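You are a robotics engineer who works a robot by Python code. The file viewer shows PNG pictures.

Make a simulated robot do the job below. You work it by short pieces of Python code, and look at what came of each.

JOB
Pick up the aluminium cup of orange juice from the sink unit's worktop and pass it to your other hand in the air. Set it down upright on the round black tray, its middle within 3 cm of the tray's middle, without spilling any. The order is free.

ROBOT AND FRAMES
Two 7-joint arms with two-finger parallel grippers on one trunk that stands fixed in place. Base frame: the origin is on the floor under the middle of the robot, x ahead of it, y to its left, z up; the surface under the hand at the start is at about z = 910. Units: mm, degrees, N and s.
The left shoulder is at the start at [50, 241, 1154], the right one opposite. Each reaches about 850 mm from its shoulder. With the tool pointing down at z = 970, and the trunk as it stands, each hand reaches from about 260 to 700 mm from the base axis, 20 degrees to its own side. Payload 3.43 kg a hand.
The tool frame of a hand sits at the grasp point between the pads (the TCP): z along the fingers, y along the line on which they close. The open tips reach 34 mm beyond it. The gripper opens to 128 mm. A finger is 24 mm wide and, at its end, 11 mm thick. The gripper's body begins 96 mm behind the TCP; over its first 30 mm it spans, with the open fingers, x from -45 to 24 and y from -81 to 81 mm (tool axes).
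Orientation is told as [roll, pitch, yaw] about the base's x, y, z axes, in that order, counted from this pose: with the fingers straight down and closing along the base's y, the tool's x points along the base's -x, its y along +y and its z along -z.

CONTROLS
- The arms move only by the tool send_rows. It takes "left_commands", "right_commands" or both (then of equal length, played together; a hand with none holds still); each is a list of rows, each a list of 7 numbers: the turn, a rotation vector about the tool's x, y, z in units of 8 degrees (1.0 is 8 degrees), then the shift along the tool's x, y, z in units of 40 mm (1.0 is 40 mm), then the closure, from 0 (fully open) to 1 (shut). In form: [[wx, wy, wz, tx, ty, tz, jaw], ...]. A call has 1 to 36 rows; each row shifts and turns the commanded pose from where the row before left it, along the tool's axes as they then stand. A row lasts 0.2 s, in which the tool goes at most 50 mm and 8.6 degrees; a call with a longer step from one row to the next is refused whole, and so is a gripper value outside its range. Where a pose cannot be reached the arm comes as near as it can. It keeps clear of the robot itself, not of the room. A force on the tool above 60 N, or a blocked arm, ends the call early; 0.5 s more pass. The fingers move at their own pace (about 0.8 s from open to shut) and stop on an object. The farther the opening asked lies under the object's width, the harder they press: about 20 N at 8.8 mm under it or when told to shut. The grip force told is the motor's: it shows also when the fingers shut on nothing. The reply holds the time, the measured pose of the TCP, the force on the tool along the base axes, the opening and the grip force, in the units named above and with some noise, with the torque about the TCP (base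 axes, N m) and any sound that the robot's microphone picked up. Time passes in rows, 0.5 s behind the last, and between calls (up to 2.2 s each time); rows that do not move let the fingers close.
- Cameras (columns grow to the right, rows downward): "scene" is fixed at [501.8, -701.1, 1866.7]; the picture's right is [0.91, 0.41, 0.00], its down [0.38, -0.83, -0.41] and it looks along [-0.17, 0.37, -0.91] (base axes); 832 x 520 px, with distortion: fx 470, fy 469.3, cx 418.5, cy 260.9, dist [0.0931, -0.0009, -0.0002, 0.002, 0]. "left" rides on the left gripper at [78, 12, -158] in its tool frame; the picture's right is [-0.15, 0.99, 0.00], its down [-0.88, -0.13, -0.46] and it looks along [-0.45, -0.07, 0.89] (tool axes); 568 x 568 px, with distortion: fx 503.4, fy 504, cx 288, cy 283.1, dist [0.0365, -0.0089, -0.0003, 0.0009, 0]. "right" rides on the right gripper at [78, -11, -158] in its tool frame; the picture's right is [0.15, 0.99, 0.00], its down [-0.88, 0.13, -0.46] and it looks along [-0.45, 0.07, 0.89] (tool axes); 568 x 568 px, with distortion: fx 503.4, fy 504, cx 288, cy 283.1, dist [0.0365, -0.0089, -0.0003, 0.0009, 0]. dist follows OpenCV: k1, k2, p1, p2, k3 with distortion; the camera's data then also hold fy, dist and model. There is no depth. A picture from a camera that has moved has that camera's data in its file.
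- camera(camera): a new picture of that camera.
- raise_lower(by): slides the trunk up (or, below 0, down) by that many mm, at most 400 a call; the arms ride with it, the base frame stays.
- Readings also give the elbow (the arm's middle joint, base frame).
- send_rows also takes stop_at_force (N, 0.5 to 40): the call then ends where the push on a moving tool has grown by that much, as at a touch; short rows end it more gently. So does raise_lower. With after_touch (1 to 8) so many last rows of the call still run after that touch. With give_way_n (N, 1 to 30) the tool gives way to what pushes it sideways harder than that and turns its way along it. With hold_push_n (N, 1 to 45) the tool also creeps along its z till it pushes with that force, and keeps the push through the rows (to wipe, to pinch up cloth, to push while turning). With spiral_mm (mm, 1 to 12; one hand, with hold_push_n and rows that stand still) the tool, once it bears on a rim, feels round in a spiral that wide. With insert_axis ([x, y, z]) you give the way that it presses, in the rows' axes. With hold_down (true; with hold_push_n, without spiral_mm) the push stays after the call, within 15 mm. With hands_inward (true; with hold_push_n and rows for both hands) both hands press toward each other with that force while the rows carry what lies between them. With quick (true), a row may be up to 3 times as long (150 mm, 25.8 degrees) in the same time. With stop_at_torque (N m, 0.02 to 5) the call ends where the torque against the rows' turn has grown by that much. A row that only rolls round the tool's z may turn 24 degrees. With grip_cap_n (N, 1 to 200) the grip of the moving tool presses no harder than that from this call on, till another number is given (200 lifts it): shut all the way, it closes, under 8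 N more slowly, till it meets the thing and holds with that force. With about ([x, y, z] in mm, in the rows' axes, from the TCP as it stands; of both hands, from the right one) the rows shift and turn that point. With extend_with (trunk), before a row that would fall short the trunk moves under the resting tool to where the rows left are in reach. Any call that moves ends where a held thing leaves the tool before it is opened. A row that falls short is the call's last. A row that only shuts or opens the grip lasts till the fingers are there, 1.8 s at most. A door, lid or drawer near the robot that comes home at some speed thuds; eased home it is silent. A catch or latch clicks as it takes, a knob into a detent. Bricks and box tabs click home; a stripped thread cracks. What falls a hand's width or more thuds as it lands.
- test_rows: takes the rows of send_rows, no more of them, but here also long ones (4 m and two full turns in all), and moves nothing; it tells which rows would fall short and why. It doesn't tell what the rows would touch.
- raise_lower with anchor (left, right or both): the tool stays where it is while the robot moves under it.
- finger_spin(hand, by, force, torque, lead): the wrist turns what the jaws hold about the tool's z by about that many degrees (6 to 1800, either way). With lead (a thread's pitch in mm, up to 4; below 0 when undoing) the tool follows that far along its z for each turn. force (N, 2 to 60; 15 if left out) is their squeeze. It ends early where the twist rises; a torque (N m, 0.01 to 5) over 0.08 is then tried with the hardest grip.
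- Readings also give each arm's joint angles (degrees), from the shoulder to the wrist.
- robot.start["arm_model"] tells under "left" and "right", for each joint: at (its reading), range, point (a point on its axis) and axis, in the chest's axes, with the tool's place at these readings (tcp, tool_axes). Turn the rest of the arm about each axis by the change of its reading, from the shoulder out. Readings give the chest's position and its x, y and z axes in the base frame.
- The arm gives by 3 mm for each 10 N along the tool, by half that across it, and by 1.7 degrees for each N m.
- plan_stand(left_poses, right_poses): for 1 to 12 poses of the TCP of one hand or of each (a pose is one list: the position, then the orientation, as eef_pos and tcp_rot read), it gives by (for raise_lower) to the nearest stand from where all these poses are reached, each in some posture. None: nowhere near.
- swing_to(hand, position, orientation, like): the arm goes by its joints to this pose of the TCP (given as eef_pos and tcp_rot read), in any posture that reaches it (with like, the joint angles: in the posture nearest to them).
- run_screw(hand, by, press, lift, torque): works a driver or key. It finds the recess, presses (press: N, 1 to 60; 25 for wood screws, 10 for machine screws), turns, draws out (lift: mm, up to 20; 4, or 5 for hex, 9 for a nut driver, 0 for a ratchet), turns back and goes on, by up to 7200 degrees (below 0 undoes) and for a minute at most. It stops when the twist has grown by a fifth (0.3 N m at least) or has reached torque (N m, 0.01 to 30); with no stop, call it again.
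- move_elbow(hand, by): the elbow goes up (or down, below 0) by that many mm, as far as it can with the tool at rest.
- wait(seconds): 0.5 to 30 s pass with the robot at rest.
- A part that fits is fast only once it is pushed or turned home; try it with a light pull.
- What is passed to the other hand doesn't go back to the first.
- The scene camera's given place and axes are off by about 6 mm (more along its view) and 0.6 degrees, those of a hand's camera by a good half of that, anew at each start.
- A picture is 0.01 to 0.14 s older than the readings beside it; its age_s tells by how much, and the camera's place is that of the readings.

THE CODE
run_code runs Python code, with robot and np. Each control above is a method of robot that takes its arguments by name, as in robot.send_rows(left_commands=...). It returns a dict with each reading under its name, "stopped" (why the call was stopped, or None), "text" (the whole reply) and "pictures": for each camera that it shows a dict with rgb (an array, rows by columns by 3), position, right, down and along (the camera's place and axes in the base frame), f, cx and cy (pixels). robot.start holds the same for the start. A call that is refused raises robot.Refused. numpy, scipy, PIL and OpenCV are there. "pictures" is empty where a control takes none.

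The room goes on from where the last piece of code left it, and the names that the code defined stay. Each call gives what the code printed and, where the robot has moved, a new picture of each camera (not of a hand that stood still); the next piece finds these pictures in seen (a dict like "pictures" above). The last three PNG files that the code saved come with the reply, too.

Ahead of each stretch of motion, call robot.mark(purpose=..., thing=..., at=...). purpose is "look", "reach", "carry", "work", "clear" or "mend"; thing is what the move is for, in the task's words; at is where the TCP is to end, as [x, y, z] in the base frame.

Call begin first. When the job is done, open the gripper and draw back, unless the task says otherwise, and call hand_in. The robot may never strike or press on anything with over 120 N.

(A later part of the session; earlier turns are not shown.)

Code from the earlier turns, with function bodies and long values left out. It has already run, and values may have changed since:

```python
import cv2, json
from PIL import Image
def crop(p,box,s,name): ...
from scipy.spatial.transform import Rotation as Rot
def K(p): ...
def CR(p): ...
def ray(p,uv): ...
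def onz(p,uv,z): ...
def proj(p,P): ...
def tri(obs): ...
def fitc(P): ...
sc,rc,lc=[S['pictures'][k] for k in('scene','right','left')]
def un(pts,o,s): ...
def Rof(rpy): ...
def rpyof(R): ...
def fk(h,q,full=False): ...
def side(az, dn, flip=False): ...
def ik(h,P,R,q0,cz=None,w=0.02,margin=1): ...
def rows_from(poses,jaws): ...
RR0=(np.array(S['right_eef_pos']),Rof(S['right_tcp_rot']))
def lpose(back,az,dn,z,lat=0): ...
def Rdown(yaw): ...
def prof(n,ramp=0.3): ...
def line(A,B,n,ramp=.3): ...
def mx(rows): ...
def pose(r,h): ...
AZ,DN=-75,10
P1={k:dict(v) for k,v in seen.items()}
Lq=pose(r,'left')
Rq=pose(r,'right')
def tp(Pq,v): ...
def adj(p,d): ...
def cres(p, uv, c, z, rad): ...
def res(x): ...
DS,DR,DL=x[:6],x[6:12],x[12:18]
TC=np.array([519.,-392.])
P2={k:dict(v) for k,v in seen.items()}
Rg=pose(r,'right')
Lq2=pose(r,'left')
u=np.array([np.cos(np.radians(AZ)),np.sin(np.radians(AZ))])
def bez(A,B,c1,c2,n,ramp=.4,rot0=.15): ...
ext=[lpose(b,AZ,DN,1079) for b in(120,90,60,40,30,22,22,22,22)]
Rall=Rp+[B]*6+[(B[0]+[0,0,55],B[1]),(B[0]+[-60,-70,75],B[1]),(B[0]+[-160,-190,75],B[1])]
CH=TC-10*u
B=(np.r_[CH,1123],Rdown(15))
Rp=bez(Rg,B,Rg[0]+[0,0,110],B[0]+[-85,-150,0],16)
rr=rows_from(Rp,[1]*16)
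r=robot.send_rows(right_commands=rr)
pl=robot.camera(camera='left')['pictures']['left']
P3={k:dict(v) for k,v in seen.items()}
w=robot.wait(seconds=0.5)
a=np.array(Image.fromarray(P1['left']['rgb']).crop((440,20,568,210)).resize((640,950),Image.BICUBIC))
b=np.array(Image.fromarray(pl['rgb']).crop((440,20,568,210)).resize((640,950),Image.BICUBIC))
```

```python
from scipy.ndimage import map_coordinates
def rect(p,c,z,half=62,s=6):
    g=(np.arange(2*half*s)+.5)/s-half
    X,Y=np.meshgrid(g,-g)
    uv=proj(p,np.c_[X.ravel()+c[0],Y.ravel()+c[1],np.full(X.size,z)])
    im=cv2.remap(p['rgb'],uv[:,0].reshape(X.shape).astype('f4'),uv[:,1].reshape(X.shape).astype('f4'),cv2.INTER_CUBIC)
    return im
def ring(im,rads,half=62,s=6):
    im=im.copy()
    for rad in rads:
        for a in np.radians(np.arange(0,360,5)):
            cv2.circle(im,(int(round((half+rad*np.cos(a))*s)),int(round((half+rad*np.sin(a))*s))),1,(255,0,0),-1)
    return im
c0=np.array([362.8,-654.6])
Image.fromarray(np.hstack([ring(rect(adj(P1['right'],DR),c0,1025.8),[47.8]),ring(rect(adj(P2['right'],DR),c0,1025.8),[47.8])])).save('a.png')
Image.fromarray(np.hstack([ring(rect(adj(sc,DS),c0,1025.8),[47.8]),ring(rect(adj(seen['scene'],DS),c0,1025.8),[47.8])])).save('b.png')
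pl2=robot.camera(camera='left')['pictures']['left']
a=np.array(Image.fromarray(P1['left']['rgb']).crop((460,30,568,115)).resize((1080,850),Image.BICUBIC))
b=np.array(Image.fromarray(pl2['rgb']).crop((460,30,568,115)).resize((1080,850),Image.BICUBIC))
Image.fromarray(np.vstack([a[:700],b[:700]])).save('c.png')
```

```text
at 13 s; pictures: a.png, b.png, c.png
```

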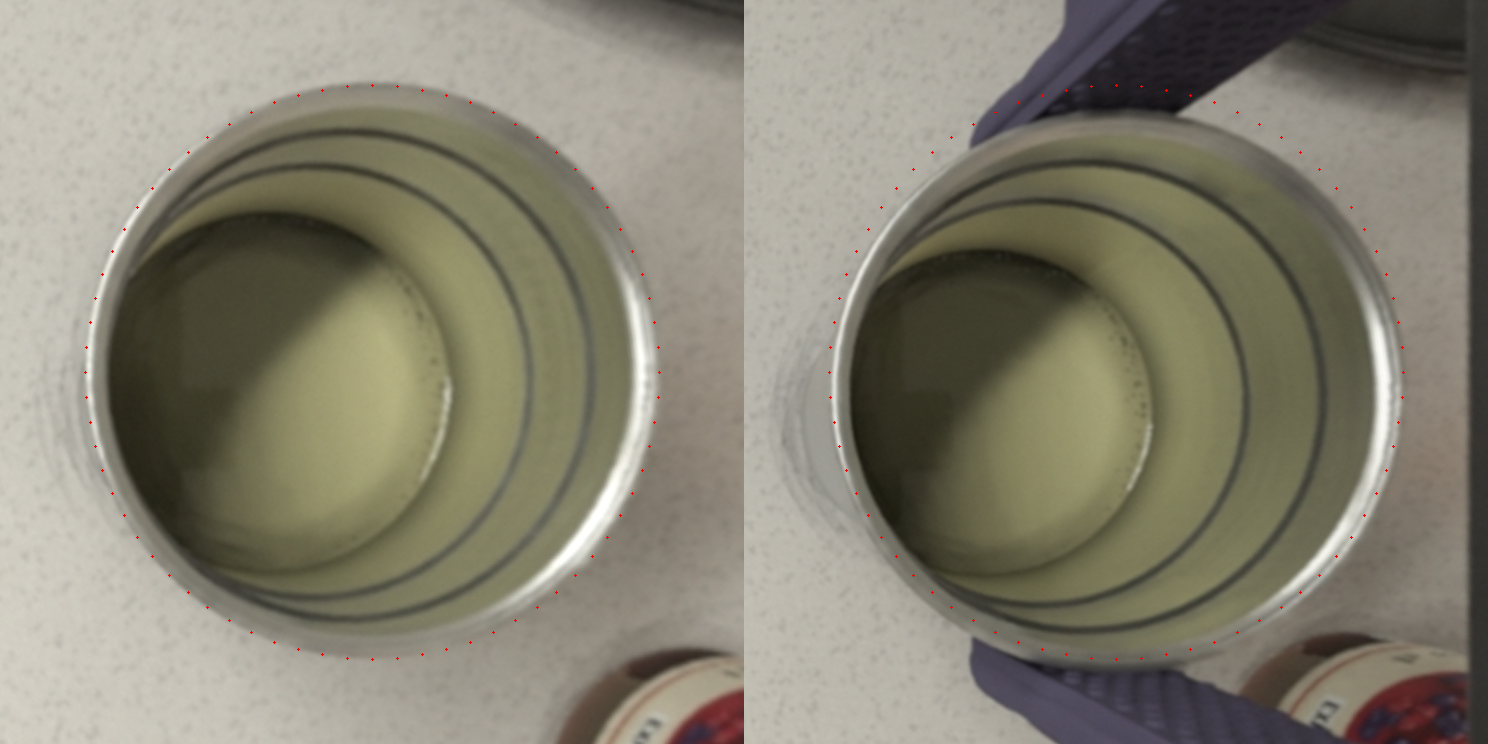

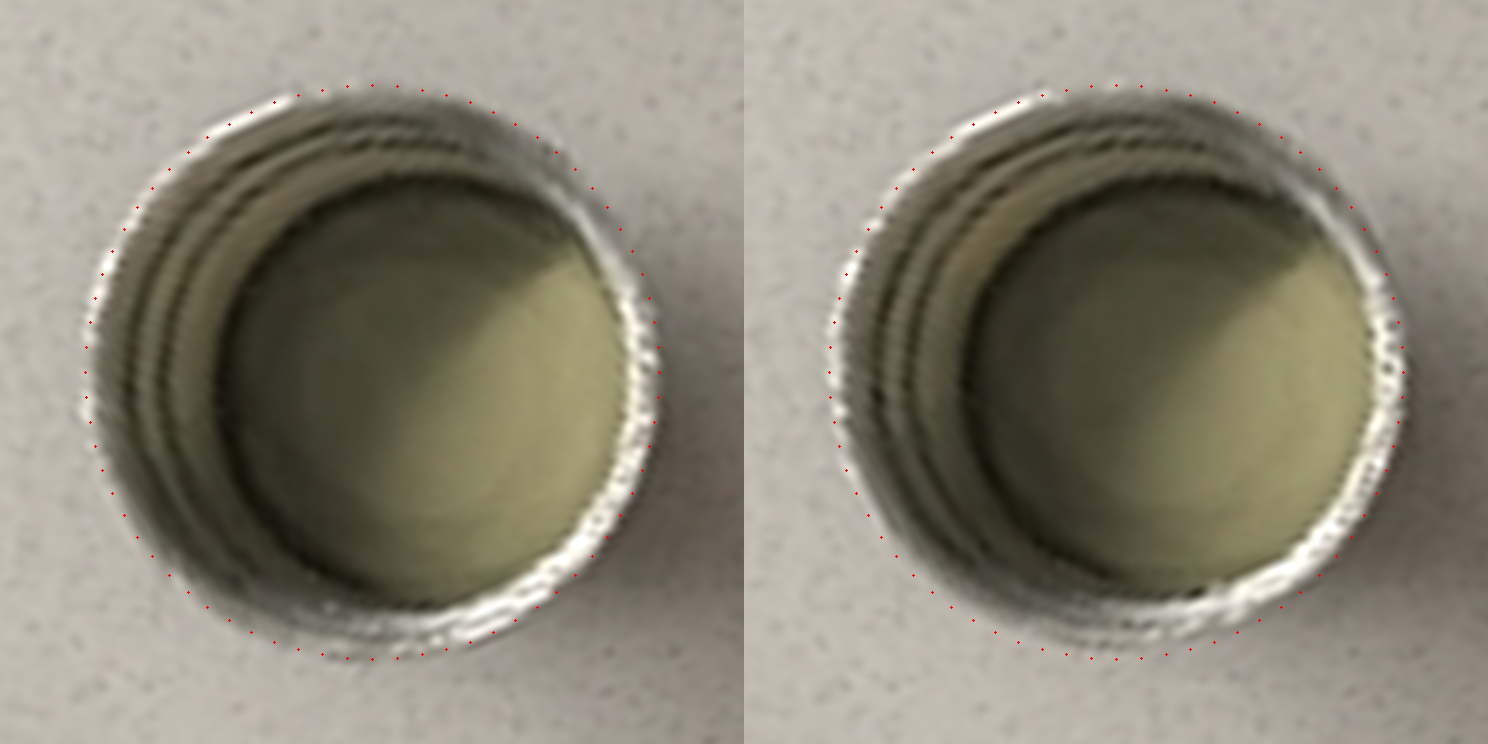

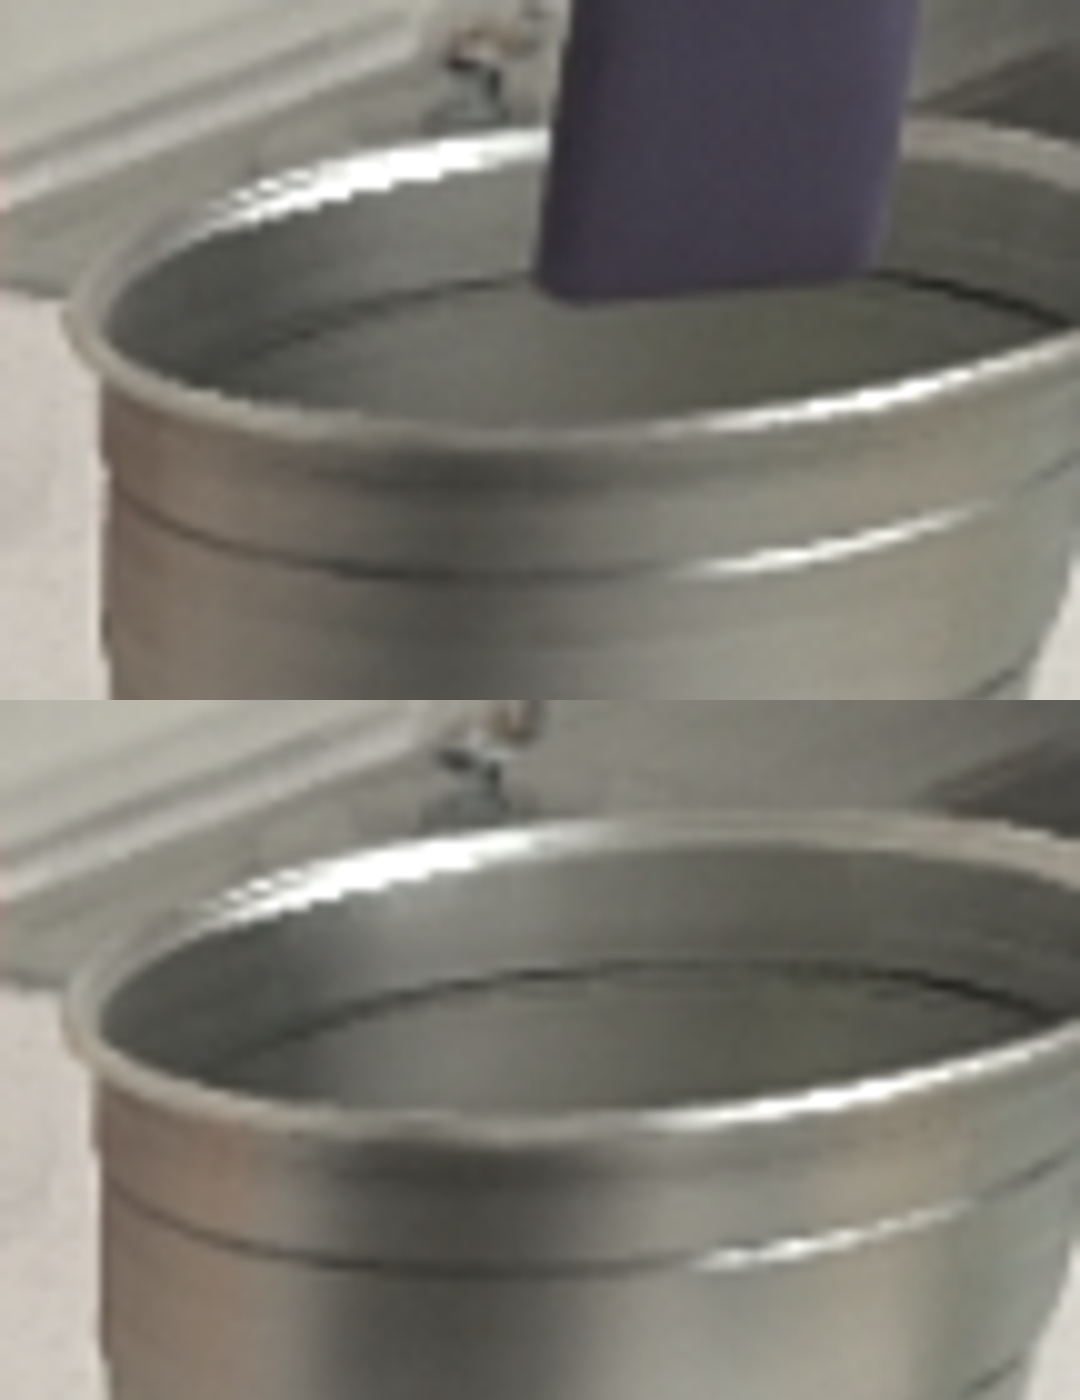

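```python
def g(im): 
    a=cv2.cvtColor(im,cv2.COLOR_RGB2GRAY).astype('f4');return a-cv2.GaussianBlur(a,(0,0),6)
def shift(pa,pb,c,z,half=25,s=3):
    A_=g(rect(pa,c,z,half,s));B_=g(rect(pb,c,z,half+10,s))
    m=cv2.matchTemplate(B_,A_,cv2.TM_CCOEFF_NORMED);_,v,_,l=cv2.minMaxLoc(m)
    return (l[0]-10*s)/s,-(l[1]-10*s)/s,round(v,2)
for z in(906,910,914):
  print(z,[np.round(shift(adj(P1['right'],DR),adj(P2['right'],DR),c,z),1) for c in((320,-740),(320,-570),(280,-660))],[np.round(shift(adj(P1['right'],DR),adj(rc,DR),c,z),1) for c in((320,-570),(285,-640))])
ims=[ring(rect(adj(p,DS),c0,1025.8,62,4),[47.8],62,4) for p in(sc,P1['scene'],P2['scene'],P3['scene'])]
Image.fromarray(np.vstack([np.hstack(ims[:2]),np.hstack(ims[2:])])).save('a.png')
# side view resampled on the vertical plane through the cup's axis
def sideview(p,c,s=7,z0=900,z1=1040,half=60):
    d=np.r_[c,0]-np.r_[p['position'][:2],0];d/=np.linalg.norm(d);e=np.array([d[1],-d[0],0])
    a=(np.arange(2*half*s)+.5)/s-half;z=z1-(np.arange((z1-z0)*s)+.5)/s
    Aa,Z=np.meshgrid(a,z);P=np.r_[c,0]+Aa.reshape(-1,1)*e+Z.reshape(-1,1)*[0,0,1.]
    uv=proj(p,P);im=cv2.remap(p['rgb'],uv[:,0].reshape(Z.shape).astype('f4'),uv[:,1].reshape(Z.shape).astype('f4'),cv2.INTER_CUBIC)
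    for zz in range(z0+10,z1,10):
        for aa in range(-50,51,5):
            cv2.circle(im,(int((aa+half)*s),int((z1-zz)*s)),2 if aa%10==0 else 1,(255,0,0),-1)
    return im
Image.fromarray(np.hstack([sideview(adj(P1['left'],DL),c0),sideview(adj(pl2,DL),c0)])).save('b.png')
print(P2['right']['position'],P1['right']['position'],pl2['position'],P1['left']['position'])
```

```text
906 [array([ 0.3, -1.3,  0.9]), array([ 0.3, -1. ,  0.9]), array([ 0.3, -1. ,  1. ])] [array([ 0. , -1.7,  0.9]), array([ 0.7, -1.3,  0. ])]
910 [array([ 0.3, -1. ,  0.9]), array([ 0. , -1.3,  0.9]), array([ 0.3, -1. ,  1. ])] [array([0. , 0. , 0.8]), array([0.7, 0.3, 0. ])]
914 [array([ 0. , -1. ,  0.9]), array([ 0. , -1.3,  0.9]), array([ 0.3, -1. ,  1. ])] [array([0.3, 2. , 0.8]), array([0.7, 1.7, 0. ])]
[ 285.8 -668.9 1181. ] [ 288.  -668.5 1236.1] [ 438.8 -114.  1183.6] [ 439.5 -114.1 1183.6]
at 13 s; pictures: a.png, b.png
```

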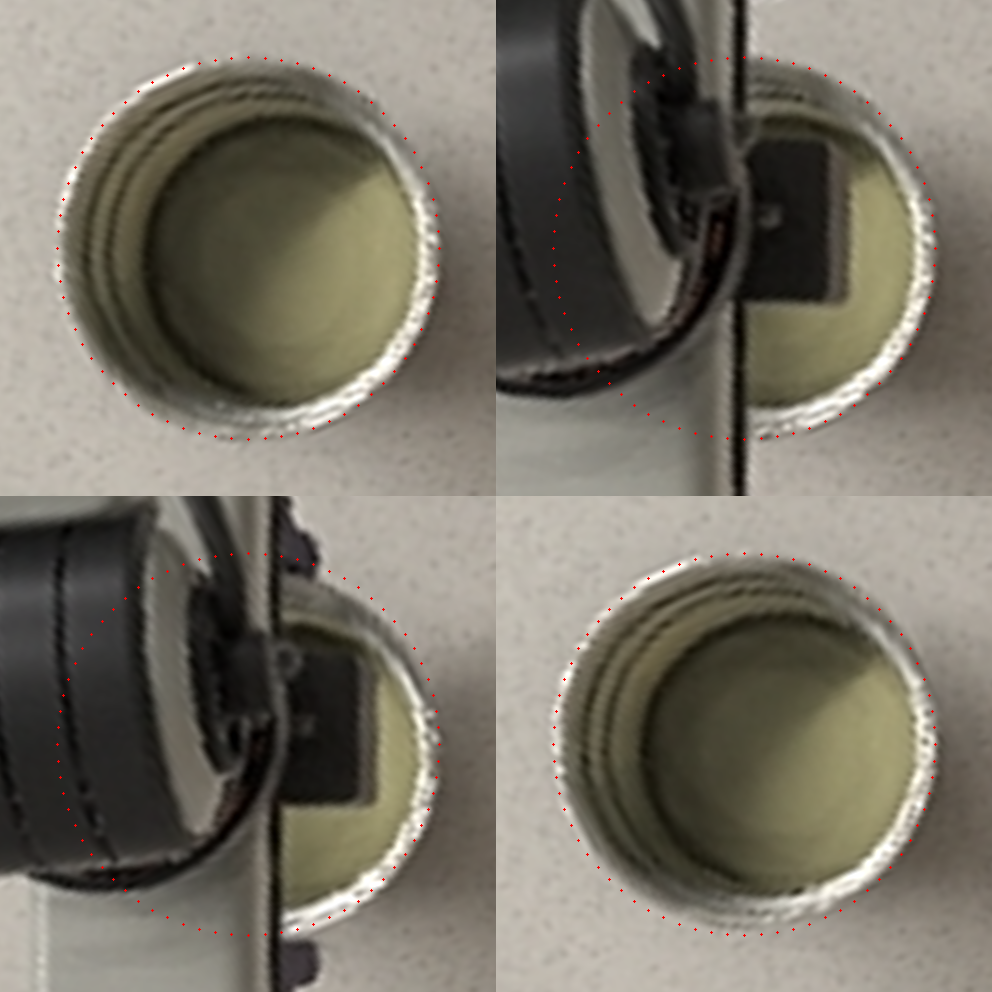

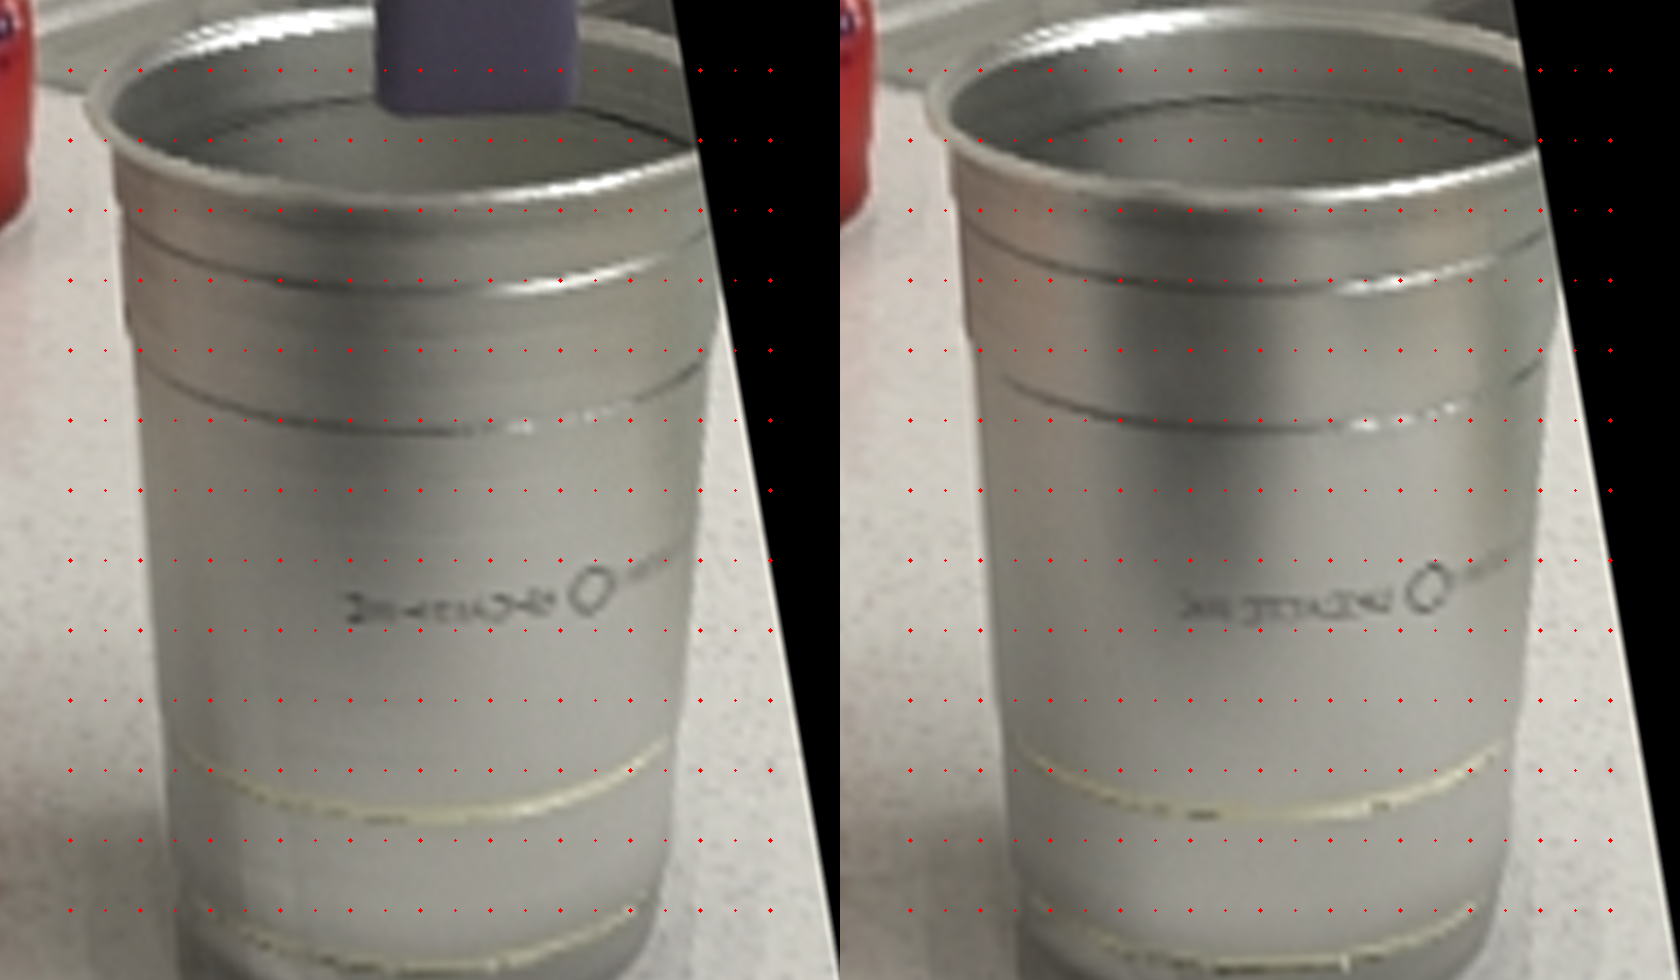

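```python
Rnow=pose(w,'right');Lnow=pose(w,'left');P4={k:dict(v) for k,v in seen.items()}
def box(x0,x1,y0,y1,z0,z1): return np.array([(a,b,c) for a in(x0,x1) for b in(y0,y1) for c in(z0,z1)],float)
ED=[(0,1),(2,3),(4,5),(6,7),(0,2),(1,3),(4,6),(5,7),(0,4),(1,5),(2,6),(3,7)]
def overlay(p,Q,boxes,bb,s):
    im=np.array(Image.fromarray(p['rgb']).crop(bb).resize(((bb[2]-bb[0])*s,(bb[3]-bb[1])*s),Image.BICUBIC))
    im=(255*(im/255.)**.7).astype('u1')
    for B_,col in boxes:
        uv=(proj(p,Q[0]+B_@Q[1].T)-bb[:2]+.5)*s
        for i,j in ED: cv2.line(im,tuple(int(v) for v in uv[i]),tuple(int(v) for v in uv[j]),col,1,cv2.LINE_AA)
    return im
bx=[(box(-45,24,-81,81,-126,-96),(255,0,0)),(box(-50,50,-20,20,-200,-126),(0,255,0))]
a=overlay(adj(sc,DS),RR0,bx,(290,160,440,350),5);b=overlay(adj(P4['scene'],DS),Rnow,bx,(360,190,510,380),5)
Image.fromarray(np.hstack([a,b])).save('a.png')
fb=[(box(-12,12,64,75,-96,34),(255,255,0)),(box(-12,12,-75,-64,-96,34),(255,255,0))]
a=overlay(adj(P4['scene'],DS),Lnow,bx+fb,(455,70,585,265),5);b=overlay(adj(P1['scene'],DS),Rq,bx,(255,300,405,495),5)
Image.fromarray(np.hstack([a,b])).save('b.png')
Image.fromarray(overlay(adj(P1['left'],DL),Lq,[(box(-12,12,65,76,-60,34),(255,255,0)),(box(-12,12,-76,-65,-60,34),(255,255,0))],(0,150,568,480),2)).save('c.png')
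```

```text
at 13 s; pictures: a.png, b.png, c.png
```

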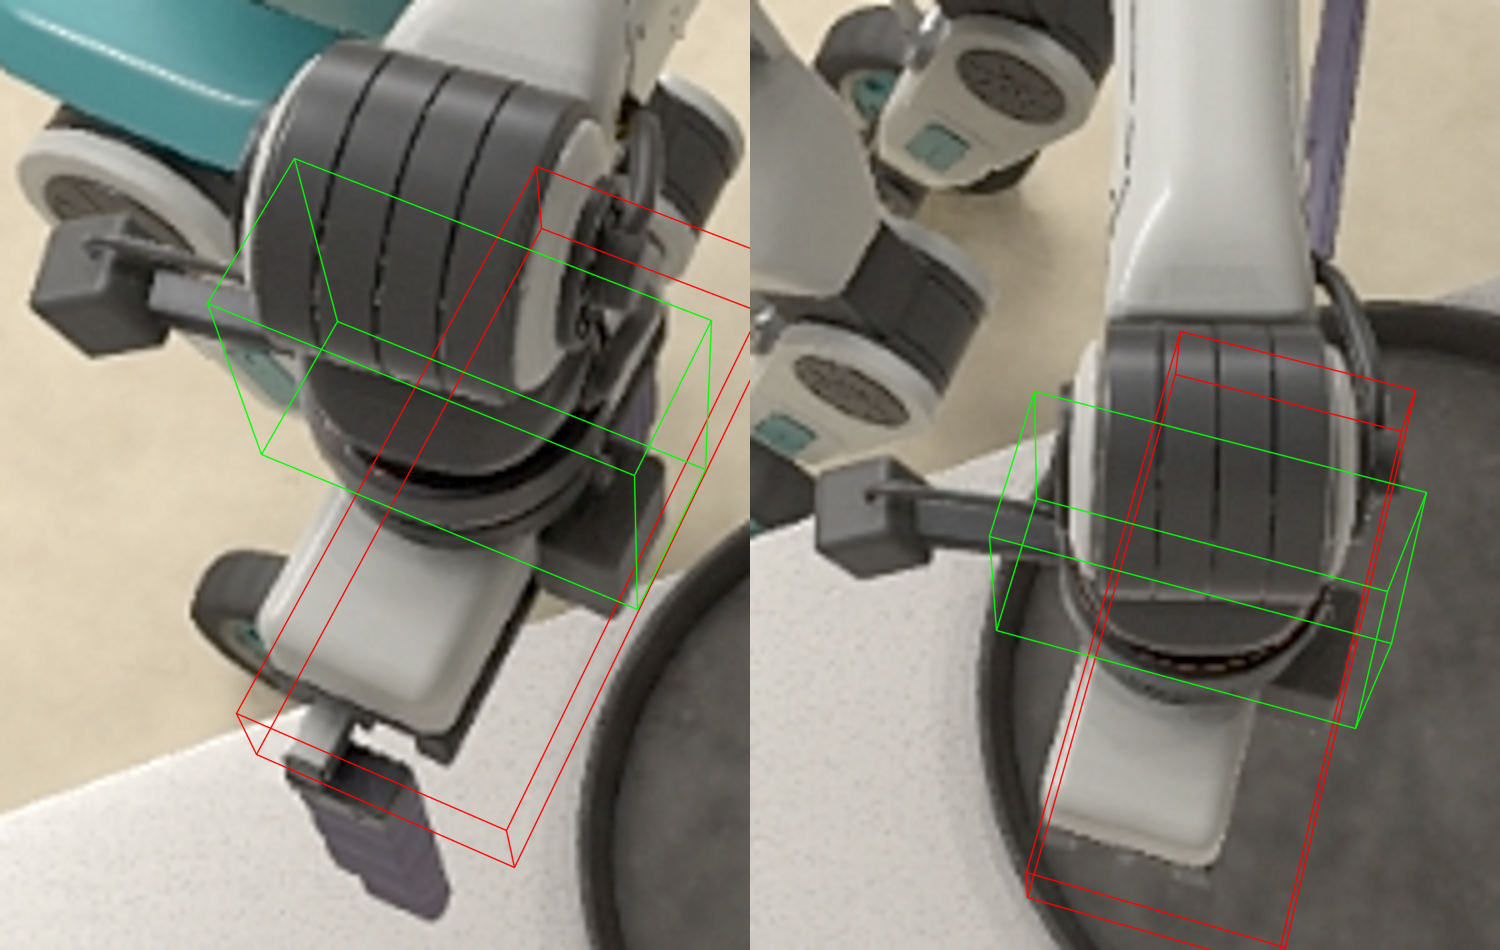

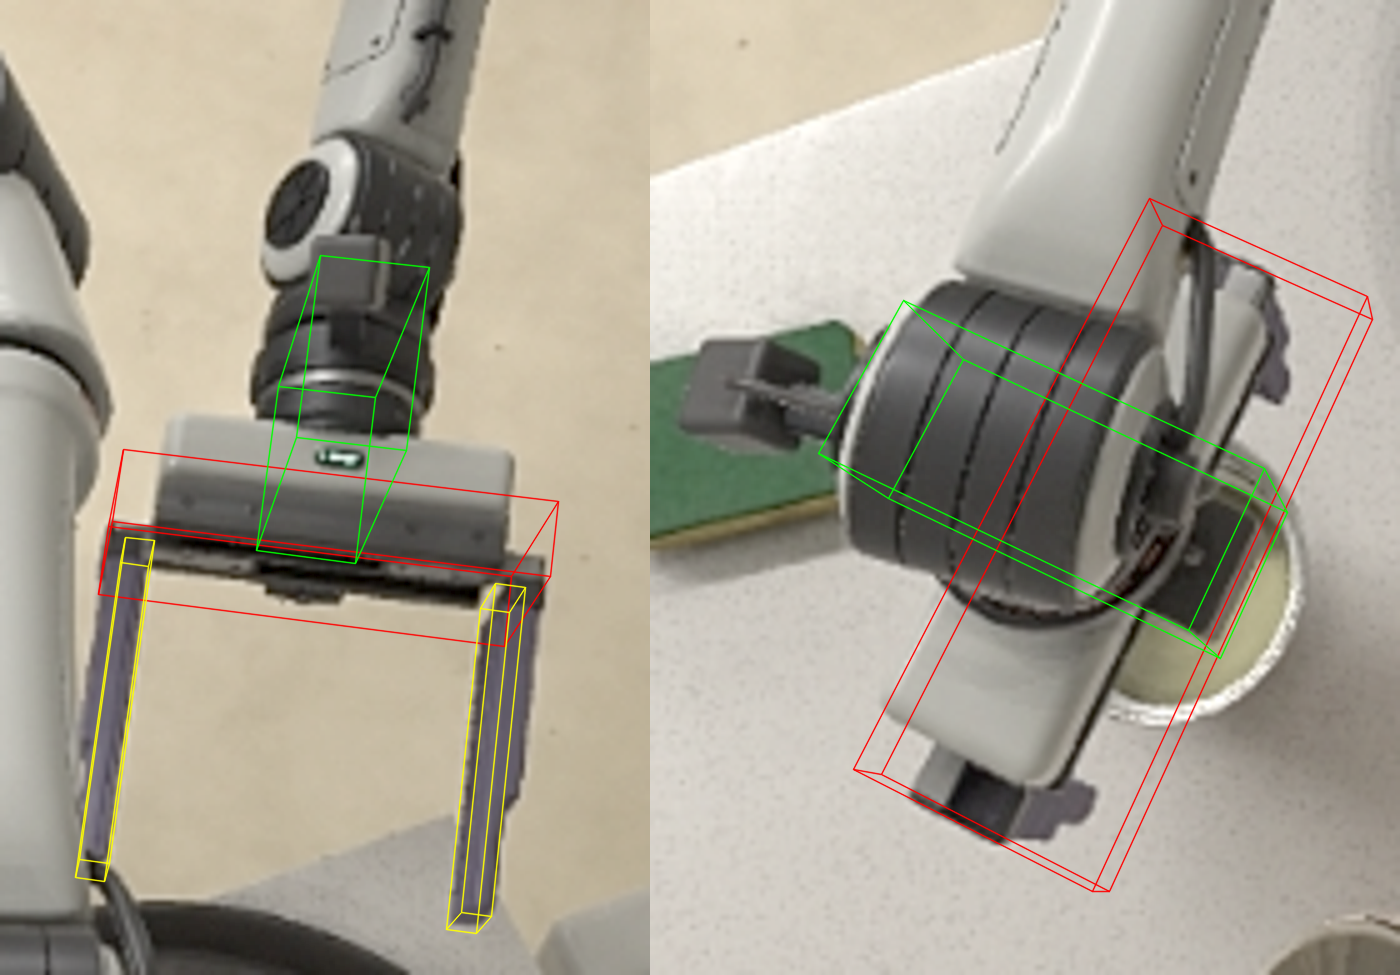

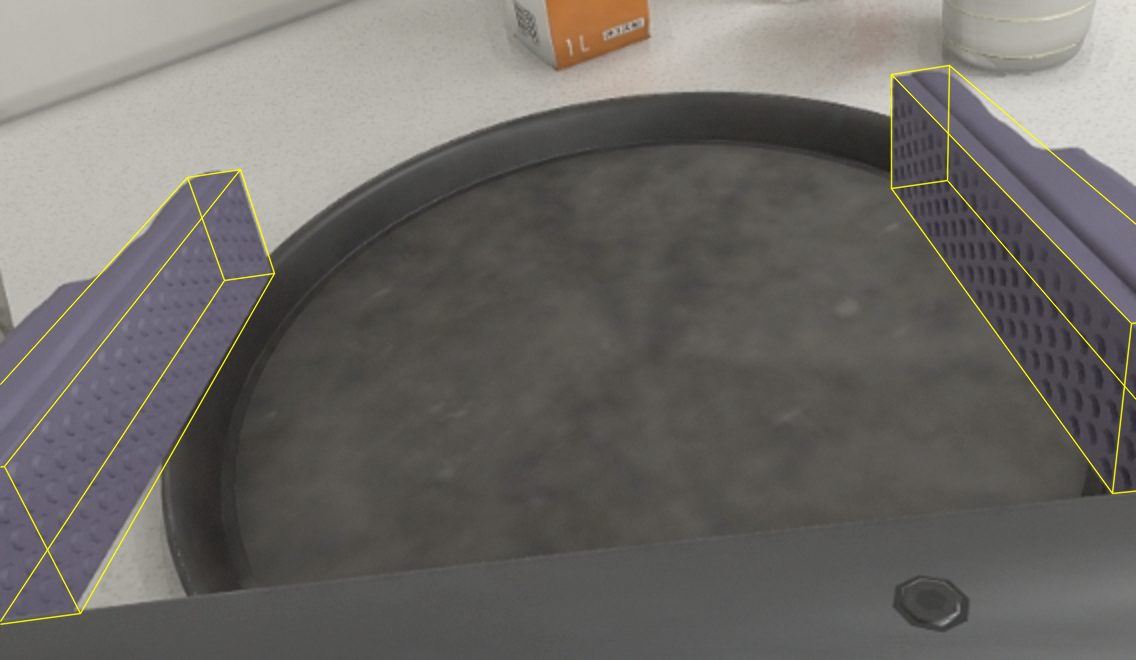

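```python
CUP=np.array([363.0,-653.8]);FOOT=910.;RIM=1026.
def rgrasp(c,foot,az=15,dn=30,d0=21,z0=17):
    R=side(az,dn,flip=True);p=np.r_[c,foot+116-d0-12/np.cos(np.radians(dn))]
    return (p-z0*R[:,2],R)
def lgrasp(c,foot,az=AZ,dn=DN,h=53,z0=13):
    R=side(az,dn);return (np.r_[c,foot+h]-z0*R[:,2],R)
from scipy.spatial import cKDTree
def cloud(x0,x1,y0,y1,z0,z1,st=3):
    gs=[np.linspace(a,b,max(2,int((b-a)/st)+1)) for a,b in((x0,x1),(y0,y1),(z0,z1))]
    return np.stack(np.meshgrid(*gs),-1).reshape(-1,3)
def hand(Q,wd):
    h=wd/2;parts=[cloud(-12,12,h,h+11,0,34),cloud(-12,12,-h-11,-h,0,34),cloud(-12,12,h,h+17,-96,0),cloud(-12,12,-h-17,-h,-96,0),
      cloud(-22,24,-66,66,-135,-96,5),cloud(-14,16,-h-17,h+17,-110,-96,4),cloud(-45,0,-18,18,-126,-96,5),cloud(-38,38,-38,38,-270,-135,8),cloud(60,98,-30,30,-185,-145,6)]
    return Q[0]+np.vstack(parts)@Q[1].T
def gap(a,b): return round(cKDTree(a).query(b)[0].min(),1)
CH=TC-9*u;FH=1020.
RH=rgrasp(CH,FH);LH=lgrasp(CH,FH)
print(RH[0],LH[0])
for wr,wl in((85,128),(85,78),(128,78)): print('hand gap',wr,wl,gap(hand(RH,wr),hand(LH,wl)))
for s in(20,50,80): print('retreat',s,gap(hand((RH[0]-s*RH[1][:,2],RH[1]),128),hand(LH,78)), 'approach',gap(hand(RH,85),hand((LH[0]-s*np.r_[u,0],LH[1]),128)))
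RG=rgrasp(CUP,FOOT);print(RG[0],rpyof(RG[1]))
def bez2(A,B,c1,c2,n,ramp=.4,r0=0,r1=1):
    o=bez(A,B,c1,c2,n,ramp);w_=Rot.from_matrix(A[1].T@B[1]).as_rotvec()
    ks=np.clip((prof(n,ramp)-r0)/(r1-r0),0,1)
    return [(p,A[1]@Rot.from_rotvec(w_*k).as_matrix()) for (p,_),k in zip(o,ks)]
dirR=np.r_[np.cos(np.radians(15)),np.sin(np.radians(15)),0]
Rp=bez2(Rnow,RG,Rnow[0]+[-110,-110,0],RG[0]-85*dirR+[0,-5,120],17,.35,0,.8)
cupc=np.array([(CUP[0]+rr_*np.cos(a),CUP[1]+rr_*np.sin(a),z) for z,rr_ in[(z,34.6+.082*(z-910)) for z in range(910,1024,4)]+[(1024.5,47.8),(1026,46)] for a in np.radians(np.arange(0,360,4))])
print([gap(cupc,hand(p,128)) for p in Rp]);print(np.array([p[0] for p in Rp]))
rr=rows_from(Rp,[0]*17);print(mx(rr))
seq=Rp+[(RG[0]+[0,0,60],RG[1]),((RG[0]+RH[0])/2+[0,0,50],RG[1]),RH]+[RH]*5+[(RH[0]-s*RH[1][:,2],RH[1]) for s in(50,100,140)]
Ls=[Lnow]*21+[(LH[0]-s*np.r_[u,0],LH[1]) for s in(90,50,20,0,0)]+[LH]*3
jr=[0]*17+[.35]*7+[0]*4;jl=[0]*23+[.41]*5
print(robot.test_rows(left_commands=rows_from(Ls,jl),right_commands=rows_from(seq,jr))['text'])
for Q in(RG,RH):
    x_,e,er=ik('right',Q[0],Q[1],np.array(w['right_joint angles']),cz=1153);print(x_,e,fk('right',x_[:7],True)[2][[3,5]]+[0,0,1153])
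```

```text
[ 502.4 -387.1 1109.6] [ 513.4 -370.9 1075.3]
hand gap 85 128 24.5
hand gap 85 78 12.1
hand gap 128 78 8.9
retreat 20 9.7 approach 27.5
retreat 50 9.8 approach 32.0
retreat 80 23.9 approach 36.6
[ 348.8 -657.6  999.6] [  0. -60.  15.]
[np.float64(95.1), np.float64(93.0), np.float64(86.9), np.float64(78.0), np.float64(68.4), np.float64(61.1), np.float64(58.7), np.float64(60.7), np.float64(59.2), np.float64(51.2), np.float64(42.2), np.float64(30.0), np.float64(18.7), np.float64(15.9), np.float64(16.5), np.float64(18.2), np.float64(20.1), np.float64(20.8)]
[[ 450.8 -499.  1123.1]
 [ 448.5 -501.3 1123.1]
 [ 441.8 -508.  1123.1]
 [ 431.2 -518.7 1123. ]
 [ 417.3 -532.6 1122.9]
 [ 401.3 -548.8 1122.4]
 [ 384.3 -566.3 1121.4]
 [ 367.4 -584.1 1119.5]
 [ 350.9 -602.  1116.3]
 [ 335.2 -620.2 1110.8]
 [ 321.7 -638.1 1101. ]
 [ 314.1 -653.6 1083.9]
 [ 316.5 -661.6 1061.2]
 [ 324.8 -663.1 1040.1]
 [ 334.  -661.8 1022.8]
 [ 341.8 -659.8 1010.1]
 [ 347.  -658.2 1002.3]
 [ 348.8 -657.6  999.6]]
(np.float64(6.0), np.float64(24.6))
every row is in reach
[ 128.1   43.2  106.6   83.6   96.7   96.5   42.7 1153. ] 0.00563573016925503 [[ 221.2 -467.2 1279.9]
 [ 151.4 -710.5 1117.6]]
[ 122.8  -20.5  105.3  121.8  120.4   96.1   65.7 1153. ] 0.008076344940352854 [[ 302.7 -150.8 1309.7]
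 [ 305.  -440.  1227.7]]
at 13 s; pictures: scene
```

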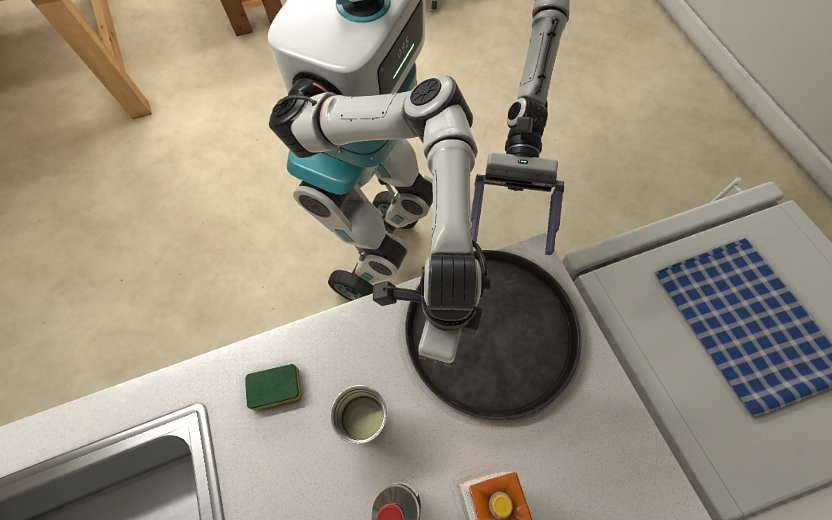

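```python
jr=[0]*15+[.2]*2
rr=rows_from(Rp,jr)+[[0,0,0,0,0,0,.2]]
robot.mark(purpose='mend',thing='aluminium cup of orange juice',at=[float(v) for v in RG[0]])
r=robot.send_rows(right_commands=rr,grip_cap_n=200);print(r['text'])
pl=robot.camera(camera='left')['pictures']['left'];crop(pl,(420,0,568,210),5,'a.png')
```

```text
time: 16.2
left_eef_pos: [486.5, -247.8, 1077.7]
left_tcp_rot: [-0.8, 79.7, 104.3]
left_force: [-0.4, -0.3, 0.1]
left_torque: [0.0, 0.01, 0.01]
left_width: 128.0
left_grip_force: 0.0
left_joint angles: [101.2, 6.2, -109.1, 89.6, 134.6, 8.4, 148.1]
left_elbow: [356.4, 257.7, 1206.5]
right_eef_pos: [351.6, -655.0, 1000.2]
right_tcp_rot: [-0.3, -59.9, 15.2]
right_force: [-0.2, 0.2, -0.1]
right_torque: [-0.02, 0.02, -0.01]
right_width: 102.9
right_grip_force: 0.1
right_joint angles: [142.5, 46.1, 109.0, 83.9, 84.7, 85.2, 42.5]
right_elbow: [177.2, -479.0, 1306.2]
right joints allow a turn about the tool's z of: [130.0, -220.0]
trunk travel left (down, up): [-324.0, 77.0]
chest position: [0.6, -0.3, 1153.0]
chest axes: [[1.0, 0.0, -0.0001], [0.0, 1.0, -0.0001], [0.0001, 0.0001, 1.0]]
at 16 s; pictures: scene, right, a.png
```

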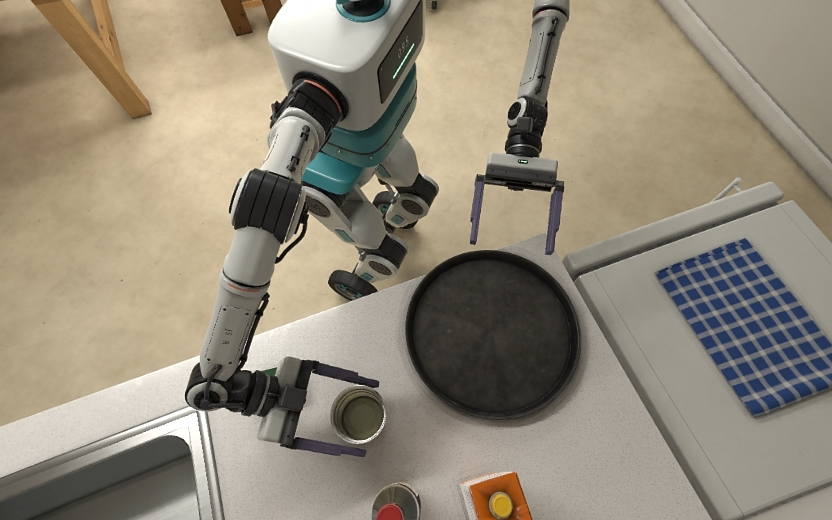

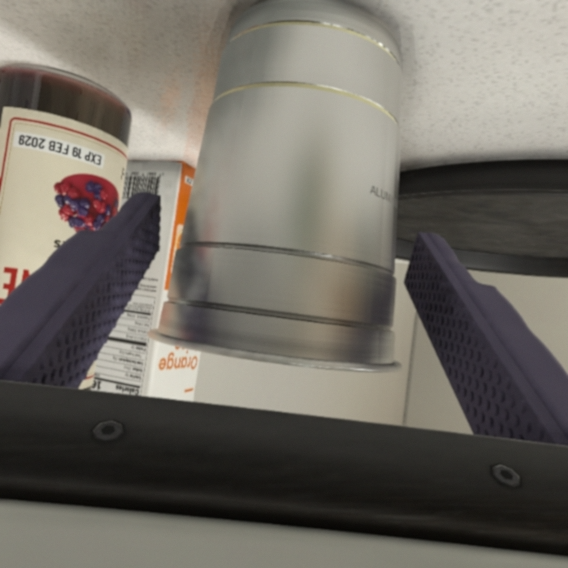

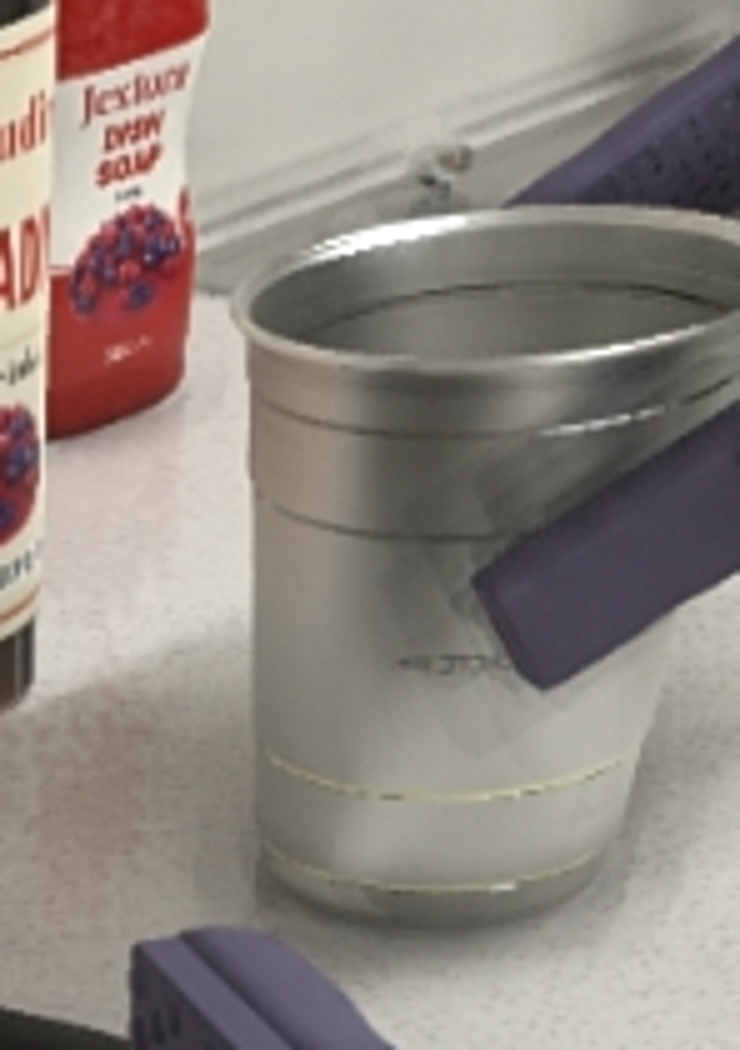

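```python
P5={k:dict(v) for k,v in seen.items()};Rq5=pose(r,'right')
def sv(p,c,s=8,z0=905,z1=1035,half=58):
    im=sideview(p,c,s,z0,z1,half);return im
pr=adj(P5['right'],DR)
im=sv(pr,CUP);Image.fromarray(im).save('a.png')
print('cup axis in tool',Rq5[1].T@(np.r_[CUP,991]-Rq5[0]))
fb=[(box(-12,12,52.4,63,-60,34),(255,255,0)),(box(-12,12,-63,-52.4,-60,34),(255,255,0))]
im=overlay(pr,Rq5,fb,(100,0,480,400),3)
for z,rad in((1024.6,47.8),(1012,43.6),(992,41.9),(938,37.1),(917,35)):
    a=np.radians(np.arange(0,360,4));uv=(proj(pr,np.c_[CUP[0]+rad*np.cos(a),CUP[1]+rad*np.sin(a),np.full(len(a),z)])-(100,0)+.5)*3
    for q in uv: cv2.circle(im,(int(q[0]),int(q[1])),1,(255,0,0),-1)
Image.fromarray(im).save('b.png')
```

```text
cup axis in tool [ 2.3 -1.8 14.4]
at 16 s; pictures: a.png, b.png
```

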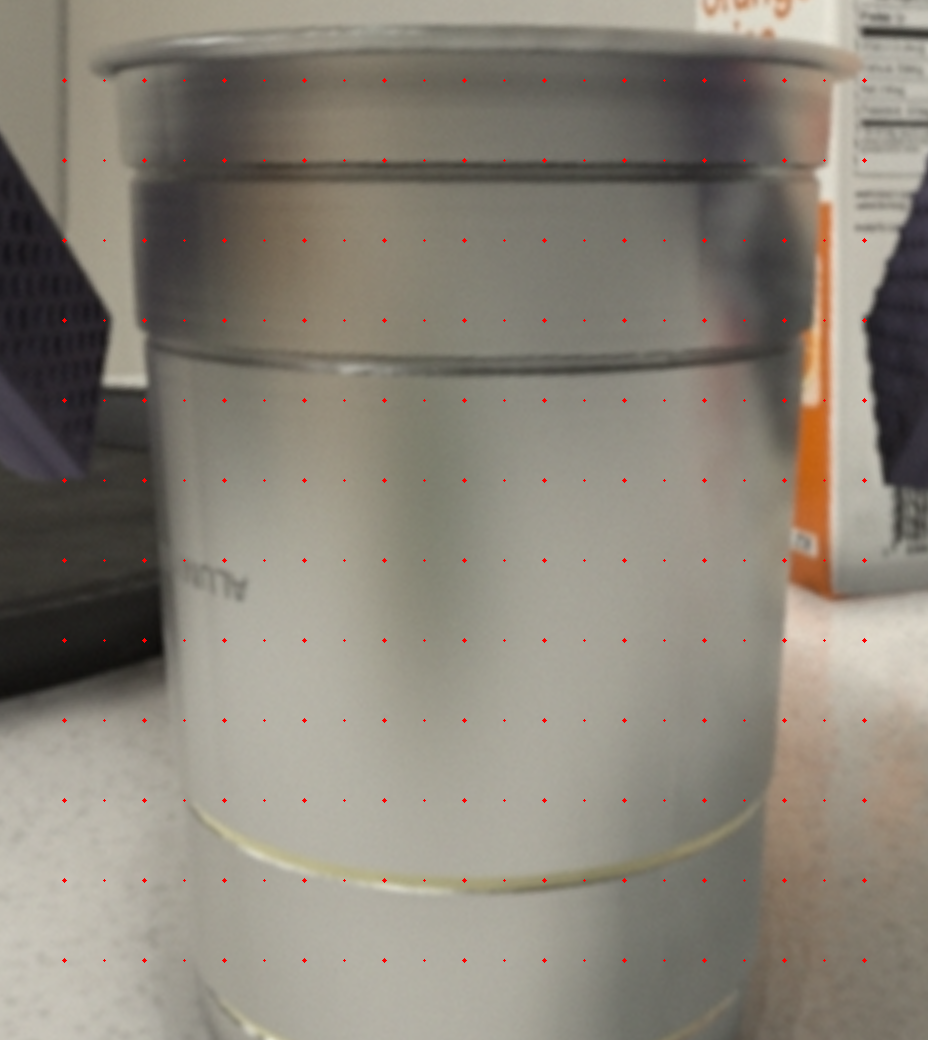

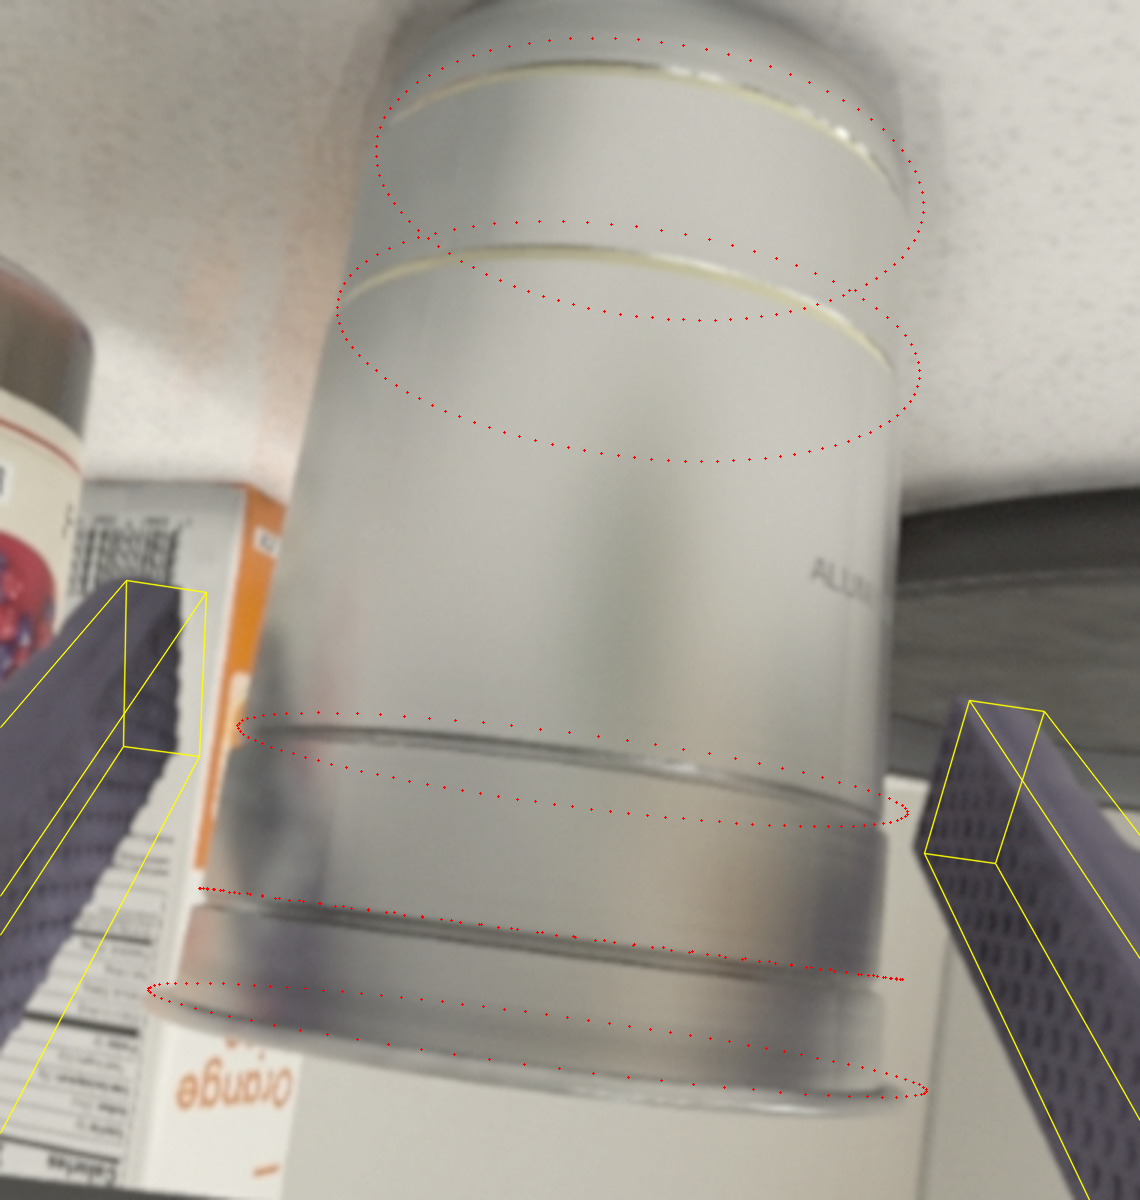

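```python
def J(wd): return 1-wd/128
robot.mark(purpose='mend',thing='aluminium cup of orange juice',at=[float(v) for v in Rq5[0]])
JR=J(81.5)
r=robot.send_rows(right_commands=[[0,0,0,0,0,0,J(87)],[0,0,0,0,0,0,JR]]);print(r['text'])
```

```text
time: 17.4
left_eef_pos: [486.5, -247.8, 1077.7]
left_tcp_rot: [-0.8, 79.8, 104.2]
left_force: [0.1, -0.6, -0.1]
left_mean force: [0.08, -0.14, 0.1]
left_torque: [-0.01, -0.01, 0.0]
left_width: 128.0
left_grip_force: 0.1
left_joint angles: [101.1, 6.2, -109.0, 89.6, 134.6, 8.3, 148.1]
left_elbow: [356.4, 257.7, 1206.5]
right_eef_pos: [351.7, -655.0, 1000.3]
right_tcp_rot: [-0.3, -59.9, 15.2]
right_force: [0.0, -0.5, 0.3]
right_mean force: [0.0, -0.37, 0.0]
right_torque: [0.0, 0.0, 0.0]
right_width: 82.8
right_grip_force: 2.2
right_joint angles: [142.5, 46.1, 109.1, 83.9, 84.7, 85.2, 42.5]
right_elbow: [177.2, -479.0, 1306.2]
right joints allow a turn about the tool's z of: [130.0, -220.0]
trunk travel left (down, up): [-324.0, 77.0]
chest position: [0.5, -0.4, 1153.0]
chest axes: [[1.0, 0.0, 0.0], [0.0, 1.0, 0.0], [0.0, 0.0, 1.0]]
at 17 s; pictures: scene, right
```

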